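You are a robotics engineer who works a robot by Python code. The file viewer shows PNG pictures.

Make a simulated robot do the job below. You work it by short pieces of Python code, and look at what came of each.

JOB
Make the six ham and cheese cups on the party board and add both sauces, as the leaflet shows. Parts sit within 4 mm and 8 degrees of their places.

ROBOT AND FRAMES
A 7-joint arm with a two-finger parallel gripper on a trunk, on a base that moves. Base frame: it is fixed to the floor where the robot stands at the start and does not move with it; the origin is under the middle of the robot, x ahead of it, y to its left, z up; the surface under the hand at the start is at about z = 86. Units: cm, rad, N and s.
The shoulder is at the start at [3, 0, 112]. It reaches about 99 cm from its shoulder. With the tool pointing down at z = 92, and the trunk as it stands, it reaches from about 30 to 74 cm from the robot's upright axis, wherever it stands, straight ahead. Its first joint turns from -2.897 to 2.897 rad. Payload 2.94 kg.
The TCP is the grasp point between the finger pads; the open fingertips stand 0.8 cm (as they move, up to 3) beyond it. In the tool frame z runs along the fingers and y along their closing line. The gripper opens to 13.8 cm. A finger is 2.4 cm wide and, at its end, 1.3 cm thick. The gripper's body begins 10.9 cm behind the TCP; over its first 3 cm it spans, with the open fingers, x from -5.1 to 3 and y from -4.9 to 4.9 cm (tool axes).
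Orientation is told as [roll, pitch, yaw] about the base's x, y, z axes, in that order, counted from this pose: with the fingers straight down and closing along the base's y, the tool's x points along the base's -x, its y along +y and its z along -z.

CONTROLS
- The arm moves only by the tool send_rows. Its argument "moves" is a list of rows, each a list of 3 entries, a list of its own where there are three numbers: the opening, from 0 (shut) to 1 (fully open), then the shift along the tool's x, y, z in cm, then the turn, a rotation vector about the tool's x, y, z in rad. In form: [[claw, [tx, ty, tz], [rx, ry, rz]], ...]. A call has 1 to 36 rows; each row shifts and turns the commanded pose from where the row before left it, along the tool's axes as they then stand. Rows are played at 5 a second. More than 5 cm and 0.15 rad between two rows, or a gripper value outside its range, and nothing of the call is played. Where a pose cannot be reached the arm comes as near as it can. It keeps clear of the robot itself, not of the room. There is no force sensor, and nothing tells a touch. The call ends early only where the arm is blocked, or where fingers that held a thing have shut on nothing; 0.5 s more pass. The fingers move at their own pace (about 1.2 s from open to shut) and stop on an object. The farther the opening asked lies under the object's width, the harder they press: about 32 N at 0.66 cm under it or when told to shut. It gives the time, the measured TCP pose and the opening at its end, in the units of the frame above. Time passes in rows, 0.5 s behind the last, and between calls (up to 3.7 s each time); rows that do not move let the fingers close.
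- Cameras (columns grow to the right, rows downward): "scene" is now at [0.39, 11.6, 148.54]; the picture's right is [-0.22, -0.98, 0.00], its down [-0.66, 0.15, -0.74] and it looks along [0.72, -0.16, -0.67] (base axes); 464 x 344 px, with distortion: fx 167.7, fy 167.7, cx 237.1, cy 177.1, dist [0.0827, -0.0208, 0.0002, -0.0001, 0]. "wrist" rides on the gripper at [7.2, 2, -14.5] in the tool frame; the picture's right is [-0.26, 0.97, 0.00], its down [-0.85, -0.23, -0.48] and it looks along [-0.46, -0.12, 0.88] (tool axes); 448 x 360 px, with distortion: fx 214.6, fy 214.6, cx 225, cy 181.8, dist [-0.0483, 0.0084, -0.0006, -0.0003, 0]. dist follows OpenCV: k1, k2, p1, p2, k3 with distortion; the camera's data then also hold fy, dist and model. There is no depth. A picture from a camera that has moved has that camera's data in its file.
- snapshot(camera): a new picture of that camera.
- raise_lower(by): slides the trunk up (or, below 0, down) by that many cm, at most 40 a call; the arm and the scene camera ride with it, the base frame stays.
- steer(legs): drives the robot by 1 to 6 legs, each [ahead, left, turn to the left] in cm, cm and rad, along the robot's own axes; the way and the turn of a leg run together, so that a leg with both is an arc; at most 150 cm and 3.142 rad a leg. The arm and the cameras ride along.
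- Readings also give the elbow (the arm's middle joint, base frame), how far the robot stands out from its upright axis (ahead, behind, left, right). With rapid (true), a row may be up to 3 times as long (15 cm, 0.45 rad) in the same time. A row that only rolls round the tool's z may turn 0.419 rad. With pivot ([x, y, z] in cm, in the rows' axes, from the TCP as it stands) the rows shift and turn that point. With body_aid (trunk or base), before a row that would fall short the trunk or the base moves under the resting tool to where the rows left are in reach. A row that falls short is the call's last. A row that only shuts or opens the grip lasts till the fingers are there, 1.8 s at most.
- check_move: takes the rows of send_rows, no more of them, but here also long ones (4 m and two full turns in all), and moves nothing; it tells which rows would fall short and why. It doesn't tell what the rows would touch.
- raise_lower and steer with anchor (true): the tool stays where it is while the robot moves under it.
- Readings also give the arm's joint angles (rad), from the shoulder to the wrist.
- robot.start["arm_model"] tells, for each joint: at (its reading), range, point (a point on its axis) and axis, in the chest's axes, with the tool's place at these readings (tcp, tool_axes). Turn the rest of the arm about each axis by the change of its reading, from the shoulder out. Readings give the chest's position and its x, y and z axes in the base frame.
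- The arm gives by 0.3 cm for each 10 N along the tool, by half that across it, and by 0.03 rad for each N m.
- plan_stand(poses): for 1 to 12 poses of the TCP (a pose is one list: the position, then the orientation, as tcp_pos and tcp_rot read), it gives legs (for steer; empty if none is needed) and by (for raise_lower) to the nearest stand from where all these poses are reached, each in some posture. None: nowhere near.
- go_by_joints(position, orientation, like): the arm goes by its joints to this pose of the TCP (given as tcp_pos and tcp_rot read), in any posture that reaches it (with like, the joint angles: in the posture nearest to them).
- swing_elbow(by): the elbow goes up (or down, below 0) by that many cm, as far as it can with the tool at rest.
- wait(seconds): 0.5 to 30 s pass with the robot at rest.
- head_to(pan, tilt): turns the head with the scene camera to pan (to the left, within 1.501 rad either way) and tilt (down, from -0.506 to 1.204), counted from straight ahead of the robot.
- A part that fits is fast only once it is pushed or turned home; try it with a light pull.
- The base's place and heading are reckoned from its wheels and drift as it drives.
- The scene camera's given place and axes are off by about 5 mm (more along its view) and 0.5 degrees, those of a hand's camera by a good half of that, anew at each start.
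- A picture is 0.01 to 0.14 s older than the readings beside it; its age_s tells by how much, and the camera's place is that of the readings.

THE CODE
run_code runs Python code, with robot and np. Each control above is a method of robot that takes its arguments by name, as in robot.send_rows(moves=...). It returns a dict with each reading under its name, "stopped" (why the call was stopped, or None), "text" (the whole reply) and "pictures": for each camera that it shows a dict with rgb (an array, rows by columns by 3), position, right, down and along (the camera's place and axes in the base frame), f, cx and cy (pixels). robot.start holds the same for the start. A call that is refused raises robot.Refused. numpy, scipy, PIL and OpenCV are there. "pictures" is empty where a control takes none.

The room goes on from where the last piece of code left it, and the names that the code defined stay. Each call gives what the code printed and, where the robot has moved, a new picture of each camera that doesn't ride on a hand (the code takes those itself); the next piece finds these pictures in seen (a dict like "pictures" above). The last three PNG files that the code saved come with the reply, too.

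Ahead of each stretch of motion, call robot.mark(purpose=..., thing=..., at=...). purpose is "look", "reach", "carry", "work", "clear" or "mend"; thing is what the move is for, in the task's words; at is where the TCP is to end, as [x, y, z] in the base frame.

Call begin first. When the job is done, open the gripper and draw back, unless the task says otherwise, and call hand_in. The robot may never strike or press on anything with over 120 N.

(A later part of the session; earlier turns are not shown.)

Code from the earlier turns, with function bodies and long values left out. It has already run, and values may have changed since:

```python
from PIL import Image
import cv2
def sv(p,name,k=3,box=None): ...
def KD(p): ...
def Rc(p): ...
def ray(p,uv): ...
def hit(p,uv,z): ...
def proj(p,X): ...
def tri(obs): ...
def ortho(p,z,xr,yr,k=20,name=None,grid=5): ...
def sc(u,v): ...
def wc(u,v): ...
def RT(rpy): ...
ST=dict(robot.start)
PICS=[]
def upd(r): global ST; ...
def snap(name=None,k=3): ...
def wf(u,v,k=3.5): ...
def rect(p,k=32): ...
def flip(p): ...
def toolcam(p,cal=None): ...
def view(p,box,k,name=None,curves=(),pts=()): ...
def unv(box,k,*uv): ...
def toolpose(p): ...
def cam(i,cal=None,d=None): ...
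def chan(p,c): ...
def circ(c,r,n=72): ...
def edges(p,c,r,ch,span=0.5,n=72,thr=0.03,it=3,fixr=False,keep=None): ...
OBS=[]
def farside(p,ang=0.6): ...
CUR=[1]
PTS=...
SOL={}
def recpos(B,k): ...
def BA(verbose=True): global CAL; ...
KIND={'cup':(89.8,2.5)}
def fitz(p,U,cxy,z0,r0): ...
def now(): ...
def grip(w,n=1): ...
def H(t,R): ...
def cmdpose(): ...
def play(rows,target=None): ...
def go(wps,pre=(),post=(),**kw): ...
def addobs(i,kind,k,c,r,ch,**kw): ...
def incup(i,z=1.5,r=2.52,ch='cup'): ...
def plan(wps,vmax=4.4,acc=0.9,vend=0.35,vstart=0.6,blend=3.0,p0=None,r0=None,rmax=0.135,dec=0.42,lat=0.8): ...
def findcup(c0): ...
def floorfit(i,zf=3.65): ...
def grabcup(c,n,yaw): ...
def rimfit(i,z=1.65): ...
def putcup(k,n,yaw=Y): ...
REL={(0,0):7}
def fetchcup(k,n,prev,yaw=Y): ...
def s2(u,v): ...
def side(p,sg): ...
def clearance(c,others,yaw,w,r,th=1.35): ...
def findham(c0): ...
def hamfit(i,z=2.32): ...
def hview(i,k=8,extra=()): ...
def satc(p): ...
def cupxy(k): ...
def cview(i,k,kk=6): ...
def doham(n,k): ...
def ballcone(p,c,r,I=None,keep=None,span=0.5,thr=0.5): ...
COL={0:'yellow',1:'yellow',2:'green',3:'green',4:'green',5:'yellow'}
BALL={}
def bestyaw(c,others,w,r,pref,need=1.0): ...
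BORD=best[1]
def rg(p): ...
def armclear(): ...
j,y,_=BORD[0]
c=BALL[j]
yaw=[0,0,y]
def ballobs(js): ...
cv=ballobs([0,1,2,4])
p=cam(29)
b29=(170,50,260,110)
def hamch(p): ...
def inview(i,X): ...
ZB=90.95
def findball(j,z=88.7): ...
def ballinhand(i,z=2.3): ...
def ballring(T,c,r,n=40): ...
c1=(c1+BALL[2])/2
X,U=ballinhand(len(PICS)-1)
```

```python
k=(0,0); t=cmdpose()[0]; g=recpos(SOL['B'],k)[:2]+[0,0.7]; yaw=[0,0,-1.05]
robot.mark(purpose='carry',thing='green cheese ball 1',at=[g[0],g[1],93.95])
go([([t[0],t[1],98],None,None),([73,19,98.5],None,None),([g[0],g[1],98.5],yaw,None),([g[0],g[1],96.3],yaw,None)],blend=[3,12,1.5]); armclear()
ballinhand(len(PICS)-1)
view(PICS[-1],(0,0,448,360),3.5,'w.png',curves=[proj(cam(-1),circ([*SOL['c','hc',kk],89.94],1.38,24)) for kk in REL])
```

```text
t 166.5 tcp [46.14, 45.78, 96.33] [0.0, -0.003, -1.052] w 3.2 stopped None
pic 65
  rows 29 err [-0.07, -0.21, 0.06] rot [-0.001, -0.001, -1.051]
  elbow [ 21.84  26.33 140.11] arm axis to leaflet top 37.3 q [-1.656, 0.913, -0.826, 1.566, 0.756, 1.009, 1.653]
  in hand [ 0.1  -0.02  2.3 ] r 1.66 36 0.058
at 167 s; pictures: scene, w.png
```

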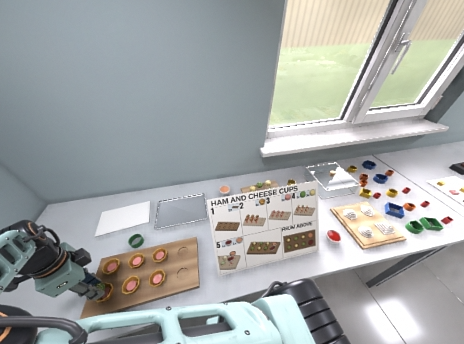

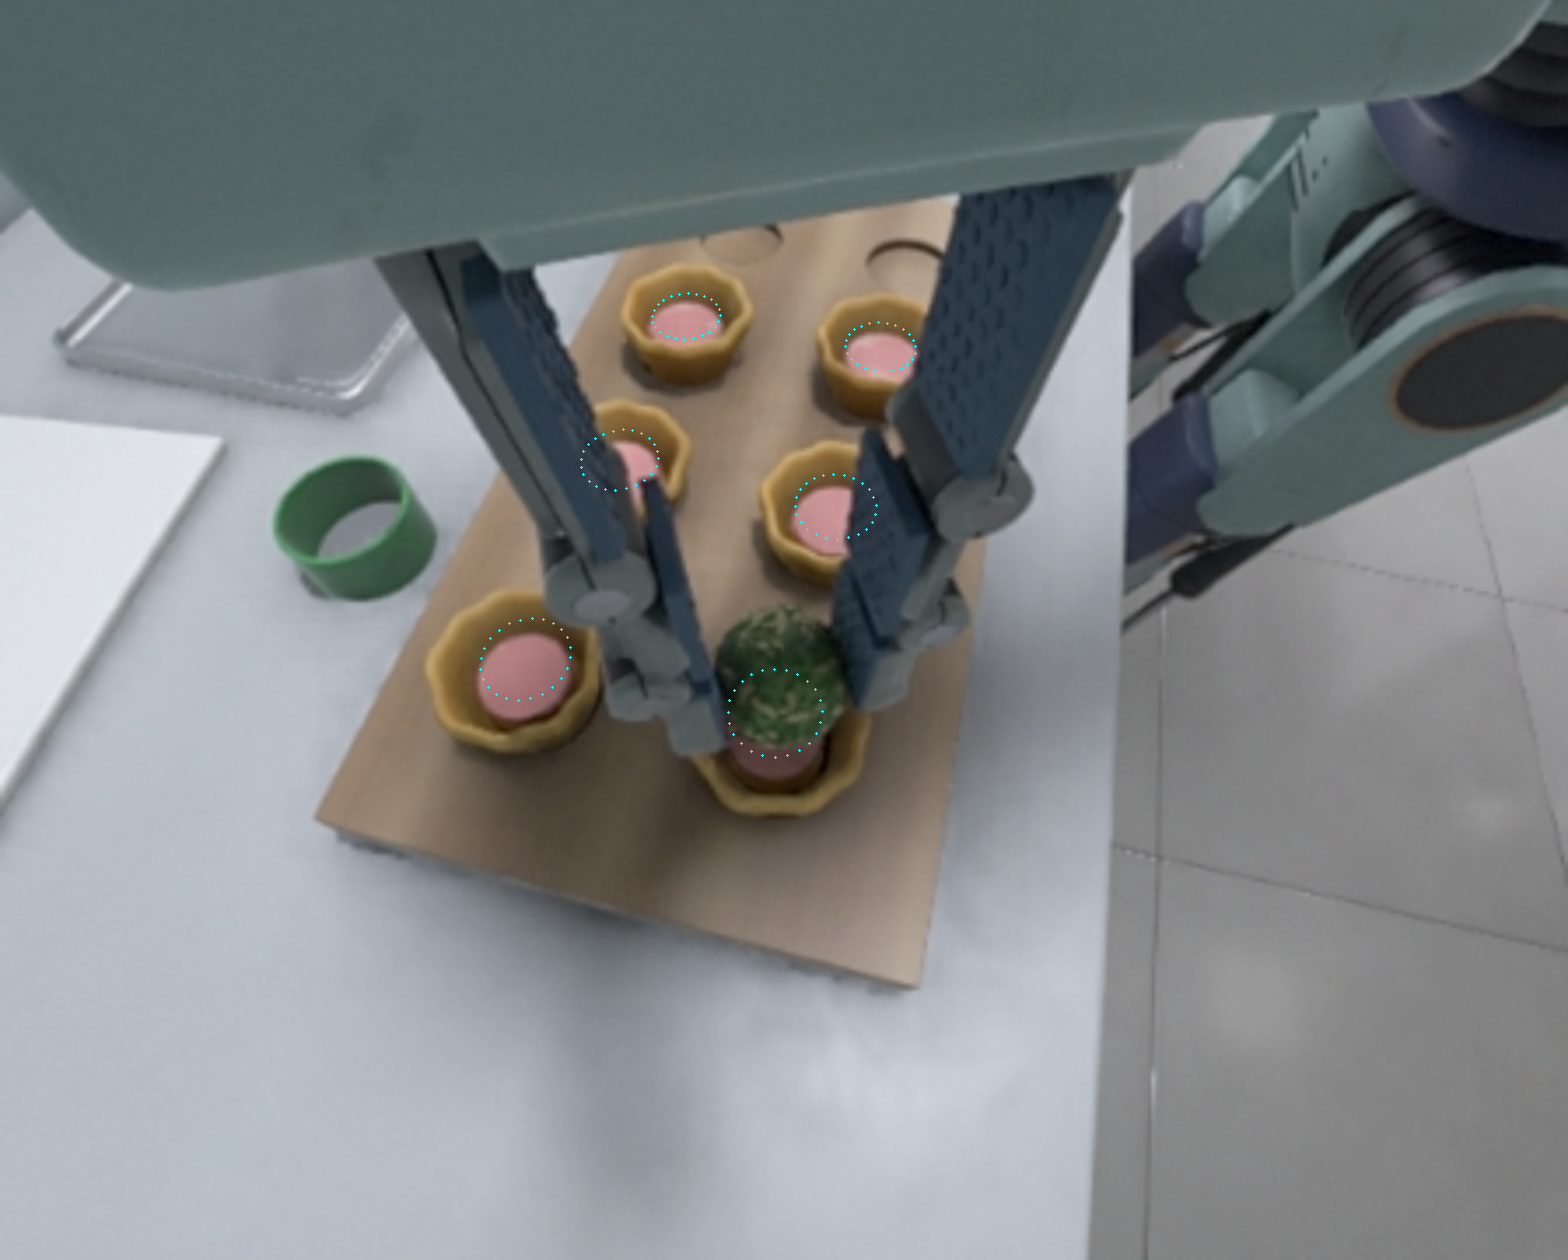

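```python
CUR[0]=2
for kk in [(1,0),(1,2),(0,2)]: addobs(65,'hc',kk,[*(SOL['c','hc',kk]+[0,0.55]),89.94],1.38,hamch(PICS[65]),keep=side(cam(65),1),thr=0.3)
addobs(65,'cb',(1,2),[*(SOL['c','cb',(1,2)]+[0,0.55]),90.55],2.62,satc(PICS[65]),keep=farside(cam(65)),thr=0.4)
PTS['bfl']+=[(65,wf(316,819)),(22,wf(426,673,3))];PTS['p2'].append((65,wf(222,437)));PTS['bnl']=[(65,wf(919,989)),(5,wf(861,1013)),(22,wf(1056,1052,3))]
BA(False)
for kk in REL: print(kk,recpos(SOL['B'],kk),'cup',SOL['c','cb',kk]-recpos(SOL['B'],kk)[:2],'ham',SOL['c','hc',kk]-recpos(SOL['B'],kk)[:2])
print([(n,SOL['p',n]) for n in ('bnl','bfl','bfr','bnr')])
view(PICS[65],(110,150,270,250),9,'a.png',curves=[proj(cam(65),circ([*SOL['c',kind,kk],SOL['k',kind][0]],SOL['k',kind][1],36)) for kk in REL for kind in('hc','cb')],pts=ballring(toolcam(PICS[-1]),[0,0,2.3],1.66,12))
print(cmdpose(),now())
```

```text
65 hc (1, 0) [54.08 45.96 89.94] 1.387 37 0.013
65 hc (1, 2) [54.08 30.2  89.94] 1.435 37 0.014
65 hc (0, 2) [46.12 29.95 89.94] 1.381 37 0.039
65 cb (1, 2) [54.15 29.73 90.55] 2.212 40 0.06
   2 cup (1, 1) 0.095
   22 cb (0, 0) 0.085
   22 cb (0, 1) 0.087
   22 cb (0, 2) 0.122
   23 cb (0, 0) 0.08
   23 cb (1, 0) 0.099
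   27 cb (0, 1) 0.08
   27 cb (0, 2) 0.093
   28 cb (1, 1) 0.092
   13 cb (0, 1) 0.081
   65 cb (1, 2) 0.209
cal [-0.037, -0.0489, 0.2007, -0.0022, -0.001, -0.0005] +- [0.053, 0.032, 0.167, 0.001, 0.001, 0.001]
B [50.0975, 33.9032, 0.0063, 88.2498, 8.0026, 1.965] +- [0.071, 0.074, 0.003, 0.174, 0.014, 0.007]
tip [1.155, 0.0509] +- [0.021, 0.036]
('s', 0) [-0.6519, -0.2034, 0.0067, -0.004] +- [0.107, 0.098, 0.046, 0.004]
('s', 1) [-0.1605, 0.5612, -0.0215, -0.0014] +- [0.072, 0.061, 0.043, 0.003]
('tz', 0) [0.7054] +- [0.149]
('tz', 1) [2.6984] +- [0.176]
('tz', 2) [2.9109] +- [0.201]
('k', 'cup') [89.3824, 2.5167] +- [0.187, 0.026]
('k', 'ham') [88.0659, 1.4208] +- [0.192, 0.027]
('k', 'cb') [90.5119, 2.6239] +- [0.183, 0.015]
('k', 'hc') [89.9325, 1.378] +- [0.177, 0.02]
(0, 0) [46.02 45.88 88.25] cup [ 0.12 -0.08] ham [ 0.26 -0.13]
(0, 1) [46.07 37.88 88.25] cup [0.05 0.03] ham [0.1 0.1]
(0, 2) [46.12 29.88 88.25] cup [ 0.   -0.02] ham [-0.01  0.05]
(1, 0) [54.02 45.93 88.25] cup [ 0.1 -0. ] ham [0.08 0.03]
(1, 1) [54.07 37.93 88.25] cup [-0.   -0.02] ham [-0.02 -0.07]
(1, 2) [54.12 29.93 88.25] cup [-0.14  0.13] ham [-0.04  0.18]
[('bnl', array([40.82, 51.33, 88.39])), ('bfl', array([59.12, 51.43, 88.29])), ('bfr', array([59.29, 16.51, 88.23])), ('bnr', array([40.96, 16.33, 88.25]))]
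(array([46.09, 45.93, 96.33]), array([-0.  ,  0.  , -1.05])) (array([46.09, 45.8 , 96.36]), array([-0.  , -0.  , -1.05]))
at 167 s; pictures: a.png
```

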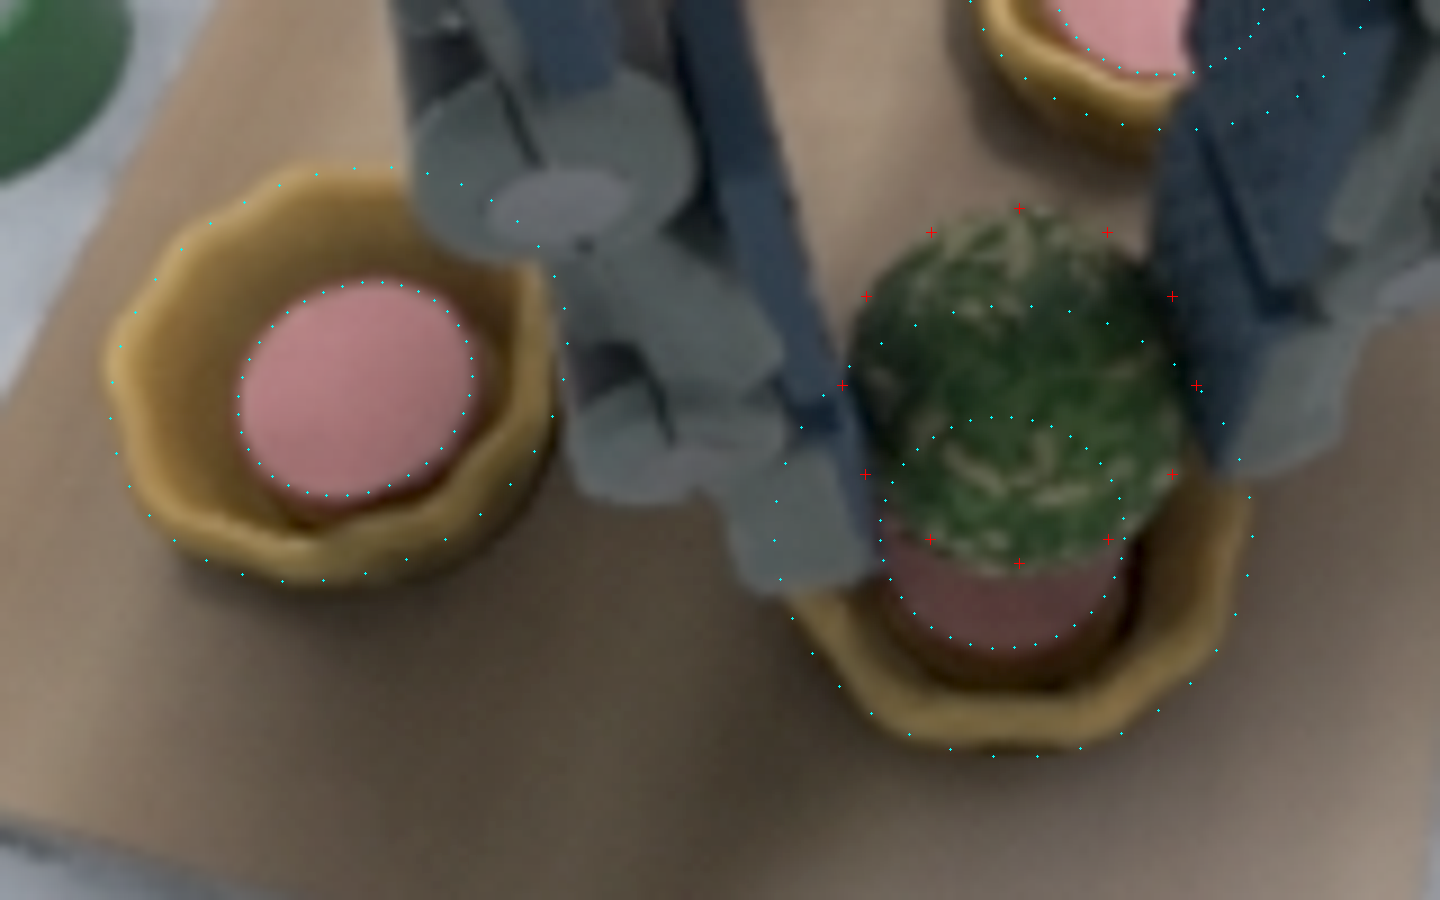

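```python
OBS[:]=[o for o in OBS if not(o[0]==65 and o[1]=='cb')]
def ballxy(k): return 0.5*SOL['c','hc',k]+0.5*recpos(SOL['B'],k)[:2]
def bview(i,k,kk=6):
    return view(PICS[i],(170,140,280,250),kk,curves=[proj(cam(i),circ([*SOL['c','cb',k],90.52],2.62,48)),ballring(cam(i),[*recpos(SOL['B'],k)[:2],91.6],1.66,30)])
g=ballxy(k)-(RT(yaw)@[0.04,0,0])[:2]; ZP=93.95
go([([g[0],g[1],ZP],yaw,None)],vstart=0.5,vend=0.2,acc=0.5,dec=0.25)
ballinhand(len(PICS)-1); a=bview(-1,k)
robot.mark(purpose='clear',thing='green cheese ball 1',at=[g[0],g[1],ZP])
play(grip(5.4)); ballinhand(len(PICS)-1); BREL={k:len(PICS)-1}
Image.fromarray(np.hstack([a,bview(-1,k)])).save('a.png')
```

```text
t 167.6 tcp [46.18, 45.74, 93.85] [0.0, -0.003, -1.052] w 3.2 stopped None
pic 66
  rows 4 err [0.02, -0.02, -0.07] rot [-0.002, -0.001, -1.052]
  in hand [0.11 0.03 2.3 ] r 1.734 34 0.047
t 168.4 tcp [46.19, 45.74, 93.85] [-0.002, -0.003, -1.052] w 5.41 stopped None
pic 67
  in hand [ 0.17 -0.01  2.3 ] r 1.722 36 0.036
at 168 s; pictures: scene, a.png
```

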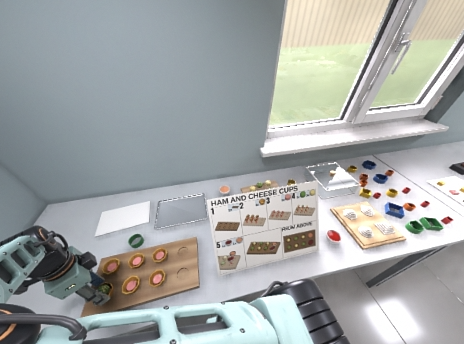

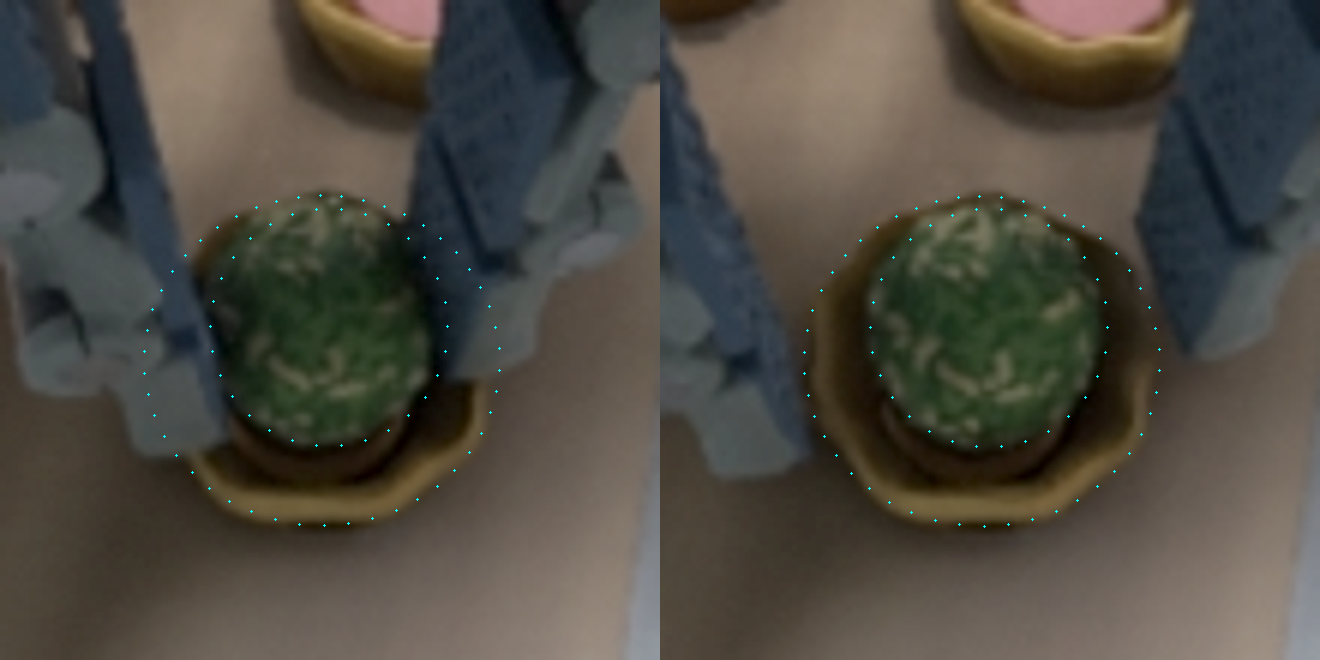

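```python
ZP=93.87
WANT={(0,0):'green',(0,1):'yellow',(0,2):'green',(1,0):'yellow',(1,1):'green',(1,2):'yellow'}
def fetchball(n):
    j,y,_=BORD[n-1]; c=BALL[j]; yaw=[0,0,y]; t=cmdpose()[0]
    robot.mark(purpose='reach',thing=f'{COL[j]} cheese ball {n}',at=[c[0],c[1],ZB])
    go([([t[0],t[1],99.3],None,None),([73,19,99],yaw,None),([c[0],c[1],97.8],yaw,5.4),([c[0],c[1],94.4],yaw,5.4)],blend=[2.2,12,2.2]); armclear()
    c1,U=findball(j); a=view(PICS[-1],(170,140,280,250),4,curves=[U]); Image.fromarray(a).save(f'b{n}.png')
    assert np.linalg.norm(c1-c)<0.45
    c1=0.65*c1+0.35*c
    go([([c1[0],c1[1],ZB],yaw,None)],post=grip(2.8)); armclear()
    X,U=ballinhand(len(PICS)-1); b=view(PICS[-1],(170,140,280,250),4,curves=[ballring(toolcam(PICS[-1]),[0,0,2.3],1.66,30)]); Image.fromarray(np.hstack([a,b])).save(f'b{n}.png')
    assert abs(X[0])<0.35 and 3.05<ST['gripper_width']<3.6
    return a,b,X
def putball(n,k,a,b,X):
    j,y,_=BORD[n-1]; assert WANT[k]==COL[j]
    yaw=[0,0,BORD[min(n,5)][1]]; t=cmdpose()[0]; g=ballxy(k)-(RT(yaw)@[X[0]*0.7,0,0])[:2]
    robot.mark(purpose='carry',thing=f'{COL[j]} cheese ball {n}',at=[g[0],g[1],ZP])
    go([([t[0],t[1],98],None,None),([73,19,99.3],None,None),([g[0],g[1],99.3],yaw,None),([g[0],g[1],95.4],yaw,None)],blend=[3,12,2.0])
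    X2,U=ballinhand(len(PICS)-1); assert abs(X2[0]-X[0])<0.25 and ST['gripper_width']>3.05
    go([([g[0],g[1],ZP],yaw,None)],vstart=0.5,vend=0.2,acc=0.5,dec=0.25)
    ballinhand(len(PICS)-1); c_=bview(-1,k,4); Image.fromarray(np.hstack([a,b,c_])).save(f'b{n}.png'); assert np.linalg.norm(now()[0][:2]-g)<0.25
    robot.mark(purpose='clear',thing=f'{COL[j]} cheese ball {n}',at=[g[0],g[1],ZP])
    play(grip(5.4)); ballinhand(len(PICS)-1); BREL[k]=len(PICS)-1
    Image.fromarray(np.hstack([a,b,c_,bview(-1,k,4)])).save(f'b{n}.png')
snap(); ballinhand(len(PICS)-1)
abX=fetchball(2); putball(2,(1,0),*abX)
view(PICS[-1],(0,0,448,360),3.5,'w.png',curves=[proj(cam(-1),circ([*SOL['c','hc',kk],89.94],1.38,24)) for kk in REL if kk not in BREL]+[ballring(cam(-1),[*recpos(SOL['B'],kk)[:2],91.6],1.66,30) for kk in BREL])
```

```text
pic 68
  in hand [ 0.18 -0.03  2.3 ] r 1.729 34 0.043
t 174.4 tcp [75.45, -13.57, 94.41] [-0.002, -0.003, -1.052] w 5.41 stopped None
pic 69
  rows 28 err [-0.06, 0.04, 0.07] rot [-0.001, -0.002, -1.051]
  elbow [ 50.86   4.47 139.49] arm axis to leaflet top 17.6 q [-0.347, 0.929, -0.798, 1.587, 0.768, 0.965, 0.34]
ball [ 75.4  -13.55  88.7 ] r 1.709 72 0.037 shift [-0.08  0.06  0.  ]
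t 176.4 tcp [75.56, -13.53, 90.94] [-0.002, -0.003, -1.052] w 3.19 stopped None
pic 70
  rows 5 err [0.02, 0.03, 0.07] rot [-0.003, -0.002, -1.051]
  elbow [ 52.11   4.13 138.15] arm axis to leaflet top 15.6 q [-0.323, 0.979, -0.752, 1.59, 0.801, 0.906, 0.321]
  in hand [0.01 0.01 2.3 ] r 1.728 36 0.035
t 182.6 tcp [54.16, 46.04, 95.4] [-0.002, -0.001, -1.052] w 3.19 stopped None
pic 71
  rows 28 err [0.01, 0.01, 0.01] rot [-0.002, -0.001, -1.051]
  in hand [0.08 0.02 2.3 ] r 1.704 35 0.046
t 183.5 tcp [54.08, 46.12, 93.94] [-0.002, -0.003, -1.052] w 3.19 stopped None
pic 72
  rows 3 err [-0.02, 0.12, 0.11] rot [-0.003, -0.002, -1.051]
  in hand [0.04 0.07 2.3 ] r 1.757 35 0.045
t 184.3 tcp [54.08, 46.12, 93.95] [-0.002, -0.003, -1.052] w 5.39 stopped None
pic 73
  in hand [0.1  0.02 2.3 ] r 1.74 35 0.04
at 184 s; pictures: scene, b2.png, w.png
```

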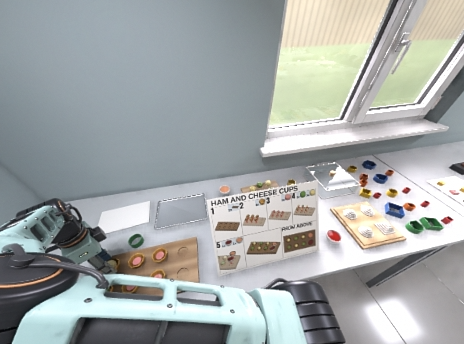

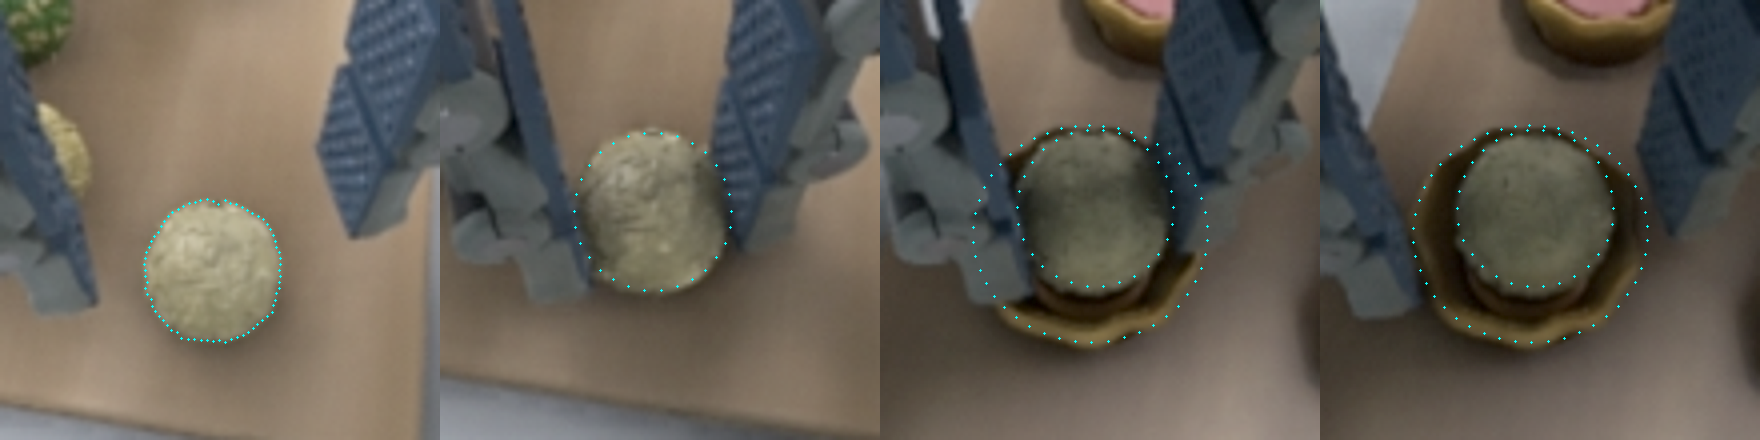

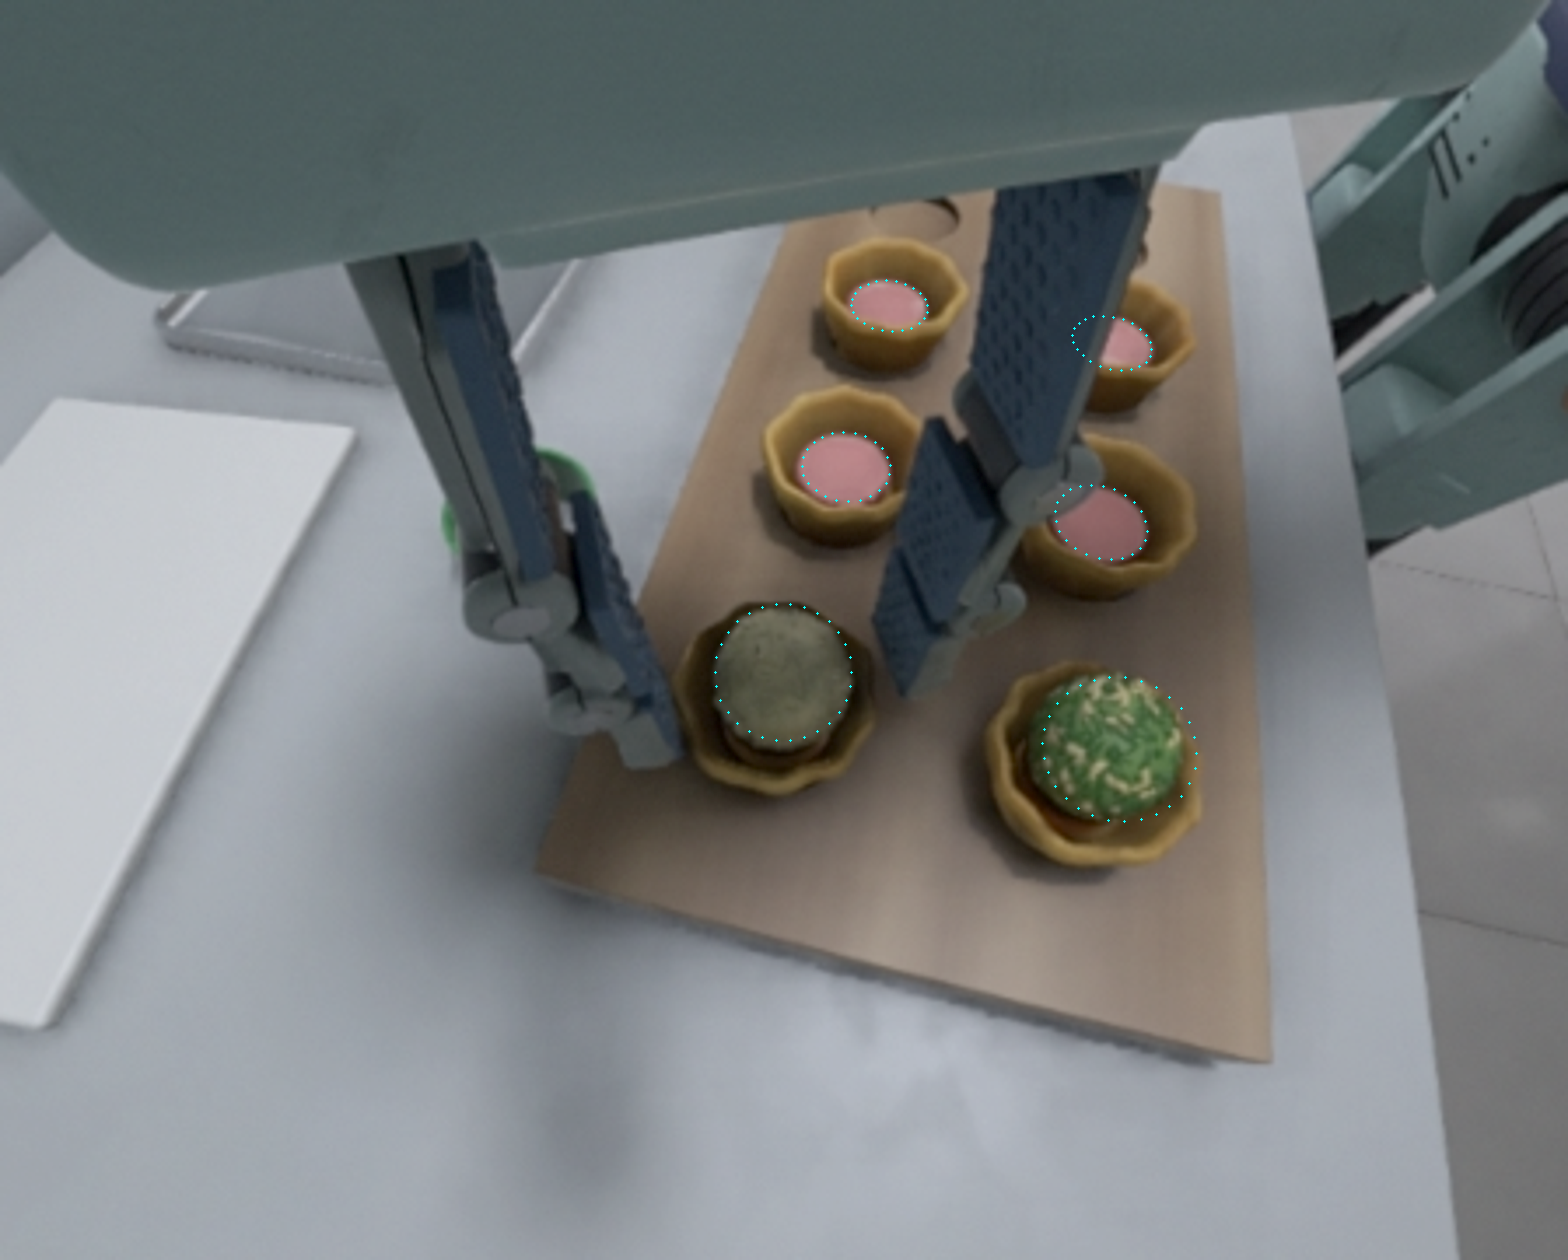

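```python
import io,contextlib
def quietBA():
    with contextlib.redirect_stdout(io.StringIO()): BA(False)
    print('board',np.round(SOL['B'],3).tolist(),'stand',np.round(SOL['s',1],3).tolist())
def addham(i,keys):
    for kk in keys: addobs(i,'hc',kk,[*SOL['c','hc',kk],89.94],1.38,hamch(PICS[i]),keep=side(cam(i),1),thr=0.3)
addham(73,[(1,1),(1,2)]); addham(71,[(1,2)]); addham(67,[(1,2)])
PTS['bnl'].append((73,wf(1272,1063)));PTS['bfl'].append((73,wf(535,871)));PTS['p2'].append((73,wf(354,428)));PTS['bnr'].append((73,wf(1219,190)))
quietBA()
abX=fetchball(3); putball(3,(0,1),*abX)
abX=fetchball(4); putball(4,(1,1),*abX)
def overview(i=-1): view(PICS[i],(0,0,448,360),3.5,'w.png',curves=[proj(cam(i),circ([*SOL['c','hc',kk],89.94],1.38,24)) for kk in REL if kk not in BREL]+[ballring(cam(i),[*recpos(SOL['B'],kk)[:2],91.5],1.66,30) for kk in BREL])
overview()
```

```text
73 hc (1, 1) [54.11 38.   89.94] 1.421 37 0.01
73 hc (1, 2) [54.17 30.14 89.94] 1.397 37 0.016
71 hc (1, 2) [54.14 30.22 89.94] 1.388 37 0.015
67 hc (1, 2) [54.05 30.23 89.94] 1.407 37 0.017
board [50.144, 33.958, 0.008, 88.282, 8.002, 1.965] stand [-0.11, 0.613, 0.006, 0.0]
t 190.2 tcp [81.03, -15.1, 94.67] [-0.002, -0.003, -1.052] w 5.39 stopped None
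pic 74
  rows 27 err [-0.01, 0.06, 0.24] rot [-0.002, -0.003, -1.053]
  elbow [ 53.93   2.11 135.84] arm axis to leaflet top 18.9 q [-0.246, 1.045, -0.773, 1.312, 0.75, 1.082, 0.424]
ball [ 81.06 -15.2   88.7 ] r 1.719 72 0.036 shift [ 0.03 -0.04  0.  ]
t 192.5 tcp [81.12, -15.18, 90.98] [-0.002, -0.003, -1.052] w 3.27 stopped None
pic 75
  rows 5 err [0.07, -0.03, 0.03] rot [-0.003, -0.002, -1.051]
  elbow [ 55.08   1.85 133.99] arm axis to leaflet top 16.9 q [-0.237, 1.105, -0.759, 1.309, 0.792, 1.037, 0.403]
  in hand [0.02 0.01 2.3 ] r 1.722 35 0.035
t 198.4 tcp [46.16, 37.92, 95.32] [-0.003, -0.001, -1.053] w 3.27 stopped None
pic 76
  rows 28 err [-0.02, -0.0, -0.05] rot [-0.003, -0.001, -1.052]
  in hand [0.08 0.03 2.3 ] r 1.731 35 0.051
t 199.3 tcp [46.15, 37.89, 93.93] [-0.001, -0.001, -1.053] w 3.27 stopped None
pic 77
  rows 3 err [-0.08, -0.05, 0.07] rot [-0.001, -0.001, -1.052]
  in hand [0.09 0.06 2.3 ] r 1.759 34 0.033
t 200.1 tcp [46.16, 37.75, 93.75] [-0.001, -0.001, -1.053] w 5.37 stopped None
pic 78
  in hand [0.19 0.21 2.3 ] r 1.737 34 0.031
t 206.1 tcp [83.19, -19.94, 94.36] [-0.003, -0.001, -1.053] w 5.37 stopped None
pic 79
  rows 28 err [-0.01, 0.01, 0.02] rot [-0.003, -0.002, -1.051]
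  elbow [ 55.47  -1.93 133.31] arm axis to leaflet top 18.2 q [-0.122, 1.126, -0.777, 1.129, 0.757, 1.161, 0.408]
ball [ 83.19 -19.99  88.7 ] r 1.678 71 0.044 shift [ 0.01 -0.04  0.  ]
t 207.9 tcp [83.18, -19.92, 91.06] [-0.003, 0.0, -1.053] w 3.13 stopped None
pic 80
  rows 5 err [-0.03, 0.02, 0.08] rot [-0.003, -0.001, -1.052]
  elbow [ 56.21  -2.06 131.46] arm axis to leaflet top 16.3 q [-0.11, 1.173, -0.747, 1.129, 0.771, 1.108, 0.403]
  in hand [-0.05  0.05  2.3 ] r 1.707 37 0.037
t 214.0 tcp [54.26, 37.89, 95.29] [0.001, 0.006, -0.8] w 3.13 stopped None
pic 81
  rows 28 err [0.15, -0.05, -0.09] rot [0.003, 0.003, -0.8]
  in hand [-0.    0.07  2.3 ] r 1.683 38 0.058
t 214.8 tcp [54.1, 37.93, 93.91] [0.003, 0.002, -0.801] w 3.13 stopped None
pic 82
  rows 3 err [0.02, -0.17, 0.11] rot [0.003, -0.0, -0.799]
  in hand [0.   0.06 2.3 ] r 1.718 36 0.028
t 215.8 tcp [54.11, 37.92, 93.85] [0.003, 0.002, -0.801] w 5.39 stopped None
pic 83
  in hand [ 0.05 -0.16  2.3 ] r 1.726 34 0.038
at 216 s; pictures: scene, b3.png, b4.png, w.png
```

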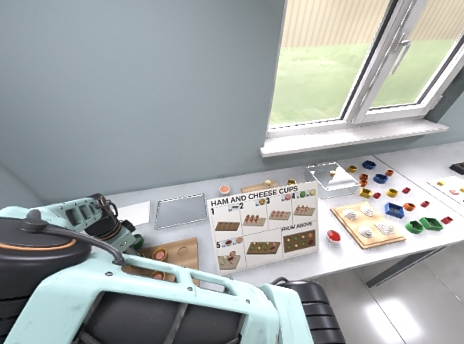

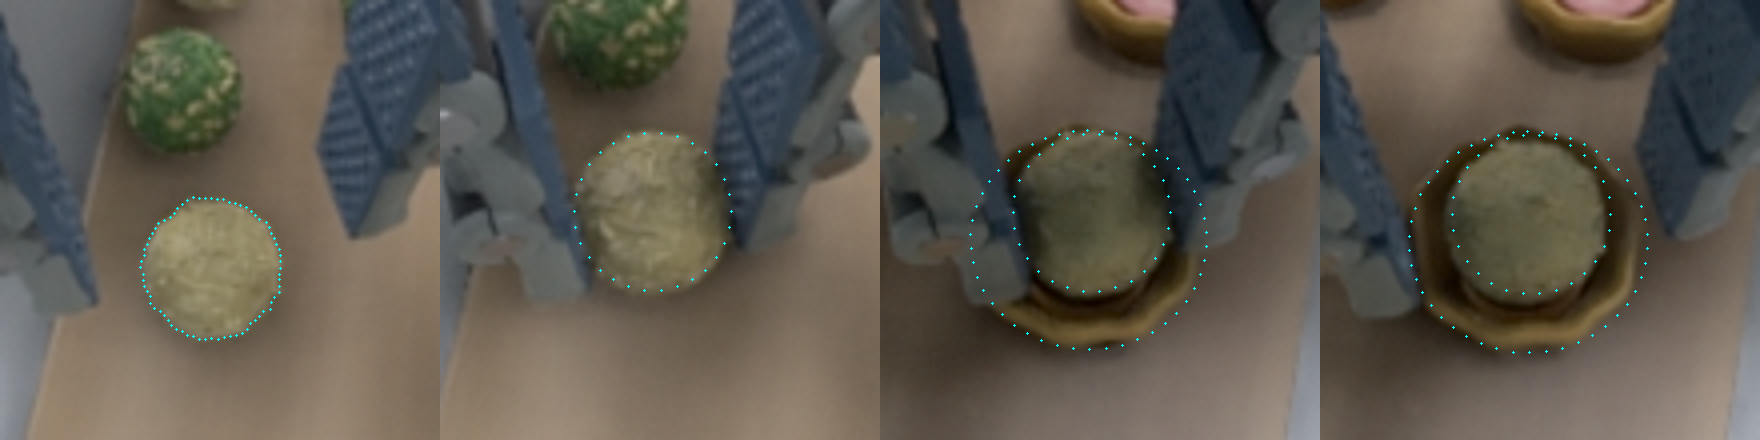

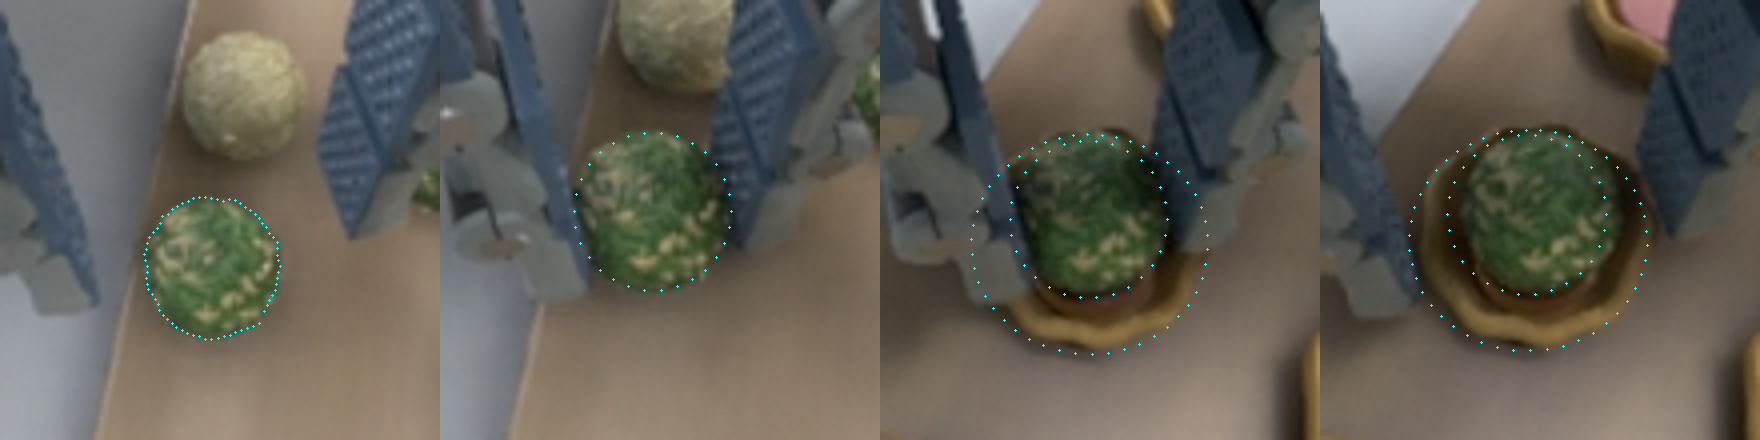

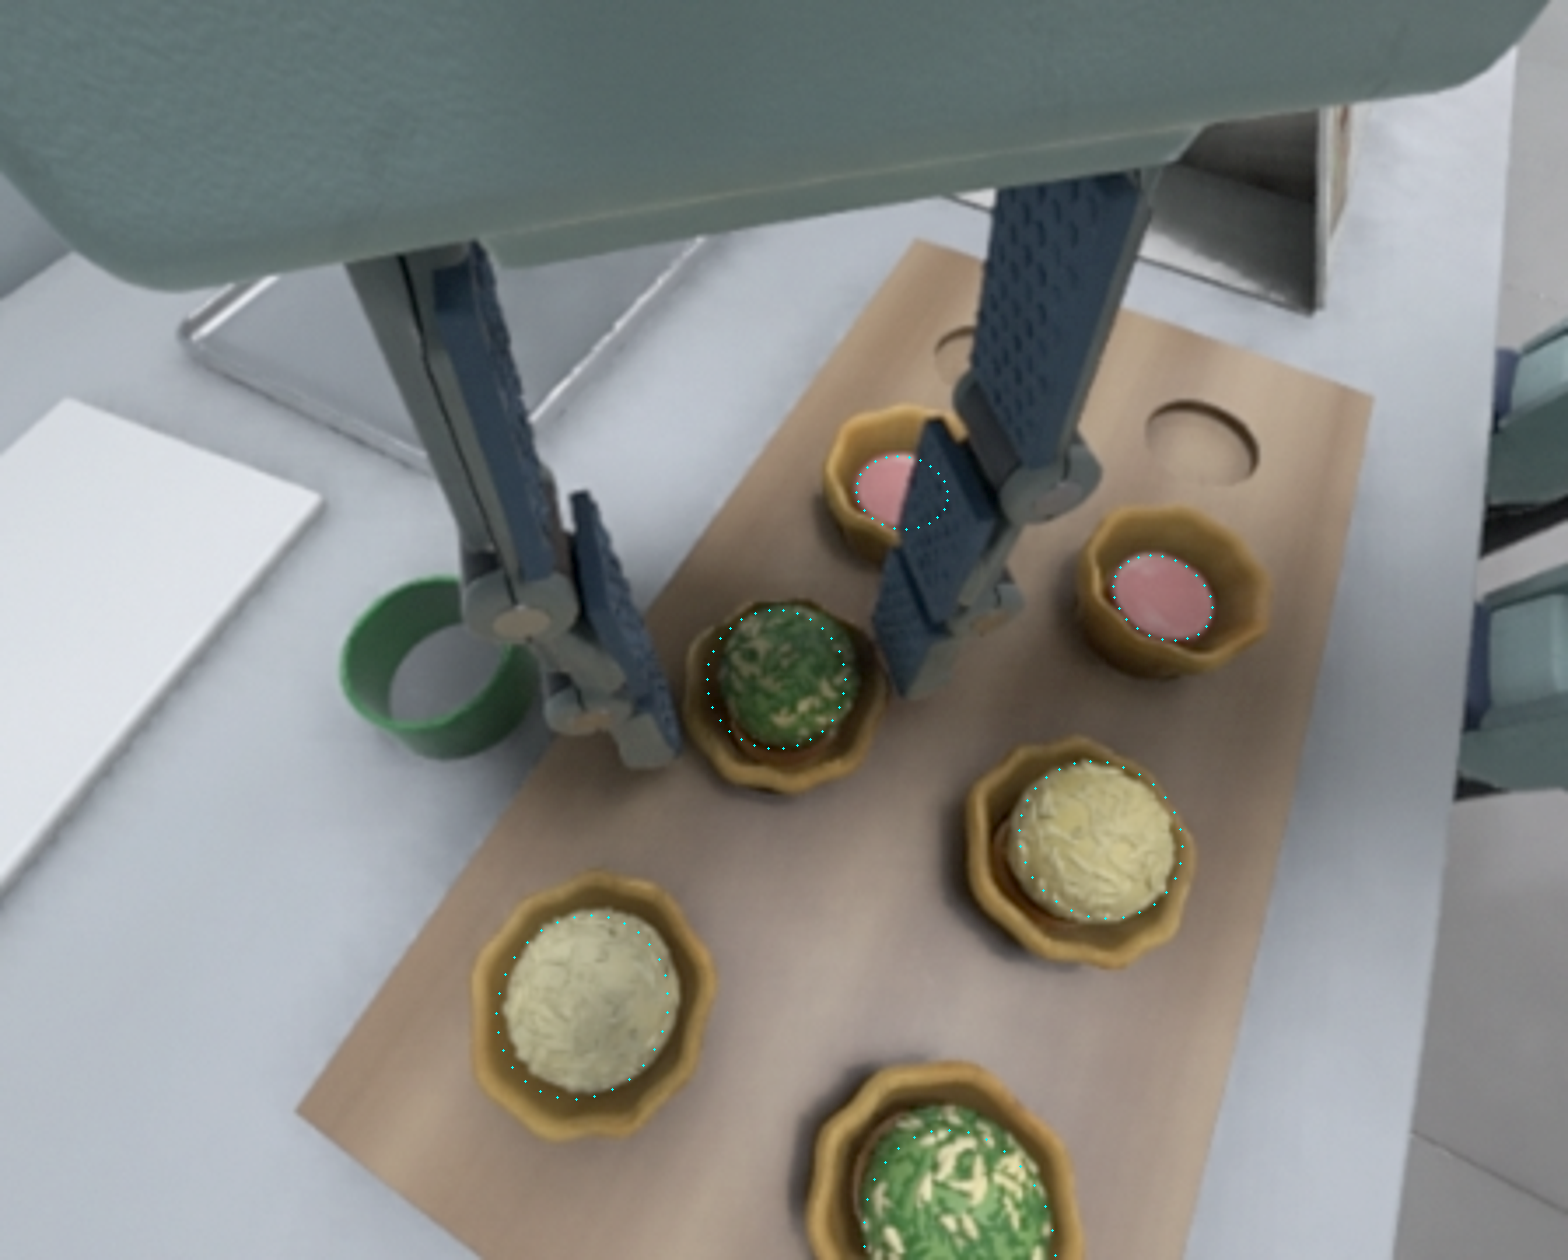

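```python
addham(83,[(0,2)]); addobs(83,'rec',(0,3),recpos(SOL['B'],(0,3)),1.97,'lum')
addham(82,[(0,2)]); addobs(82,'rec',(0,3),recpos(SOL['B'],(0,3)),1.97,'lum')
addham(81,[(0,2)]); addobs(81,'rec',(0,3),recpos(SOL['B'],(0,3)),1.97,'lum')
PTS['bfl'].append((83,wf(295,1111)));PTS['p2'].append((83,wf(323,498)));PTS['bnr'].append((83,wf(1374,398)));PTS['bfr'].append((83,wf(916,238)))
quietBA(); print(PICS[82]['d'],PICS[83]['d'],cam(82)['t'],cam(83)['t'])
def ballcheck(i,keys,z=91.5):
    cv=[]
    for kk in keys:
        p=cam(i); c=np.r_[recpos(SOL['B'],kk)[:2],z]; v,s_,U,e=ballcone(p,c,1.66,span=0.4); D=(z-p['position'][2])/v[2]; X=p['position']+v*D; cv.append(U)
        print(i,kk,'ball off',(X-c)[:2],'r',round(D*s_,2),len(U),round(e,3))
    return cv
cv=ballcheck(83,[(1,1),(0,1),(1,0),(0,0)]); ballcheck(73,[(0,0),(1,0)])
view(PICS[83],(120,140,370,360),6,'a.png',curves=[proj(cam(83),circ([*SOL['c','cb',kk],90.52],2.62,48)) for kk in REL]+[ballring(cam(83),[*recpos(SOL['B'],kk)[:2],91.5],1.66,30) for kk in BREL])
```

```text
83 hc (0, 2) [46.16 29.9  89.94] 1.384 37 0.014
83 rec (0, 3) [46.19 21.83 88.28] 1.945 65 0.026
82 hc (0, 2) [46.17 29.84 89.94] 1.396 37 0.013
82 rec (0, 3) [46.22 21.75 88.28] 1.96 62 0.031
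81 hc (0, 2) [46.27 29.94 89.94] 1.396 37 0.017
81 rec (0, 3) [46.29 21.9  88.28] 1.95 66 0.036
board [50.153, 33.919, 0.008, 88.295, 8.004, 1.963] stand [-0.101, 0.574, 0.019, -0.0]
[ 0.    0.03 -0.04  0.   -0.   -0.  ] [ 0.01  0.01 -0.02  0.    0.    0.  ] [54.1  37.85 93.95] [54.07 37.83 93.78]
83 (1, 1) ball off [-0.21 -0.19] r 1.72 71 0.035
83 (0, 1) ball off [0.19 0.24] r 1.72 70 0.035
83 (1, 0) ball off [-0.12 -0.16] r 1.7 72 0.021
83 (0, 0) ball off [ 0.2 -0.3] r 1.69 44 0.031
73 (0, 0) ball off [ 0.28 -0.05] r 1.71 70 0.047
73 (1, 0) ball off [-0.04  0.09] r 1.75 70 0.044
at 216 s; pictures: a.png
```

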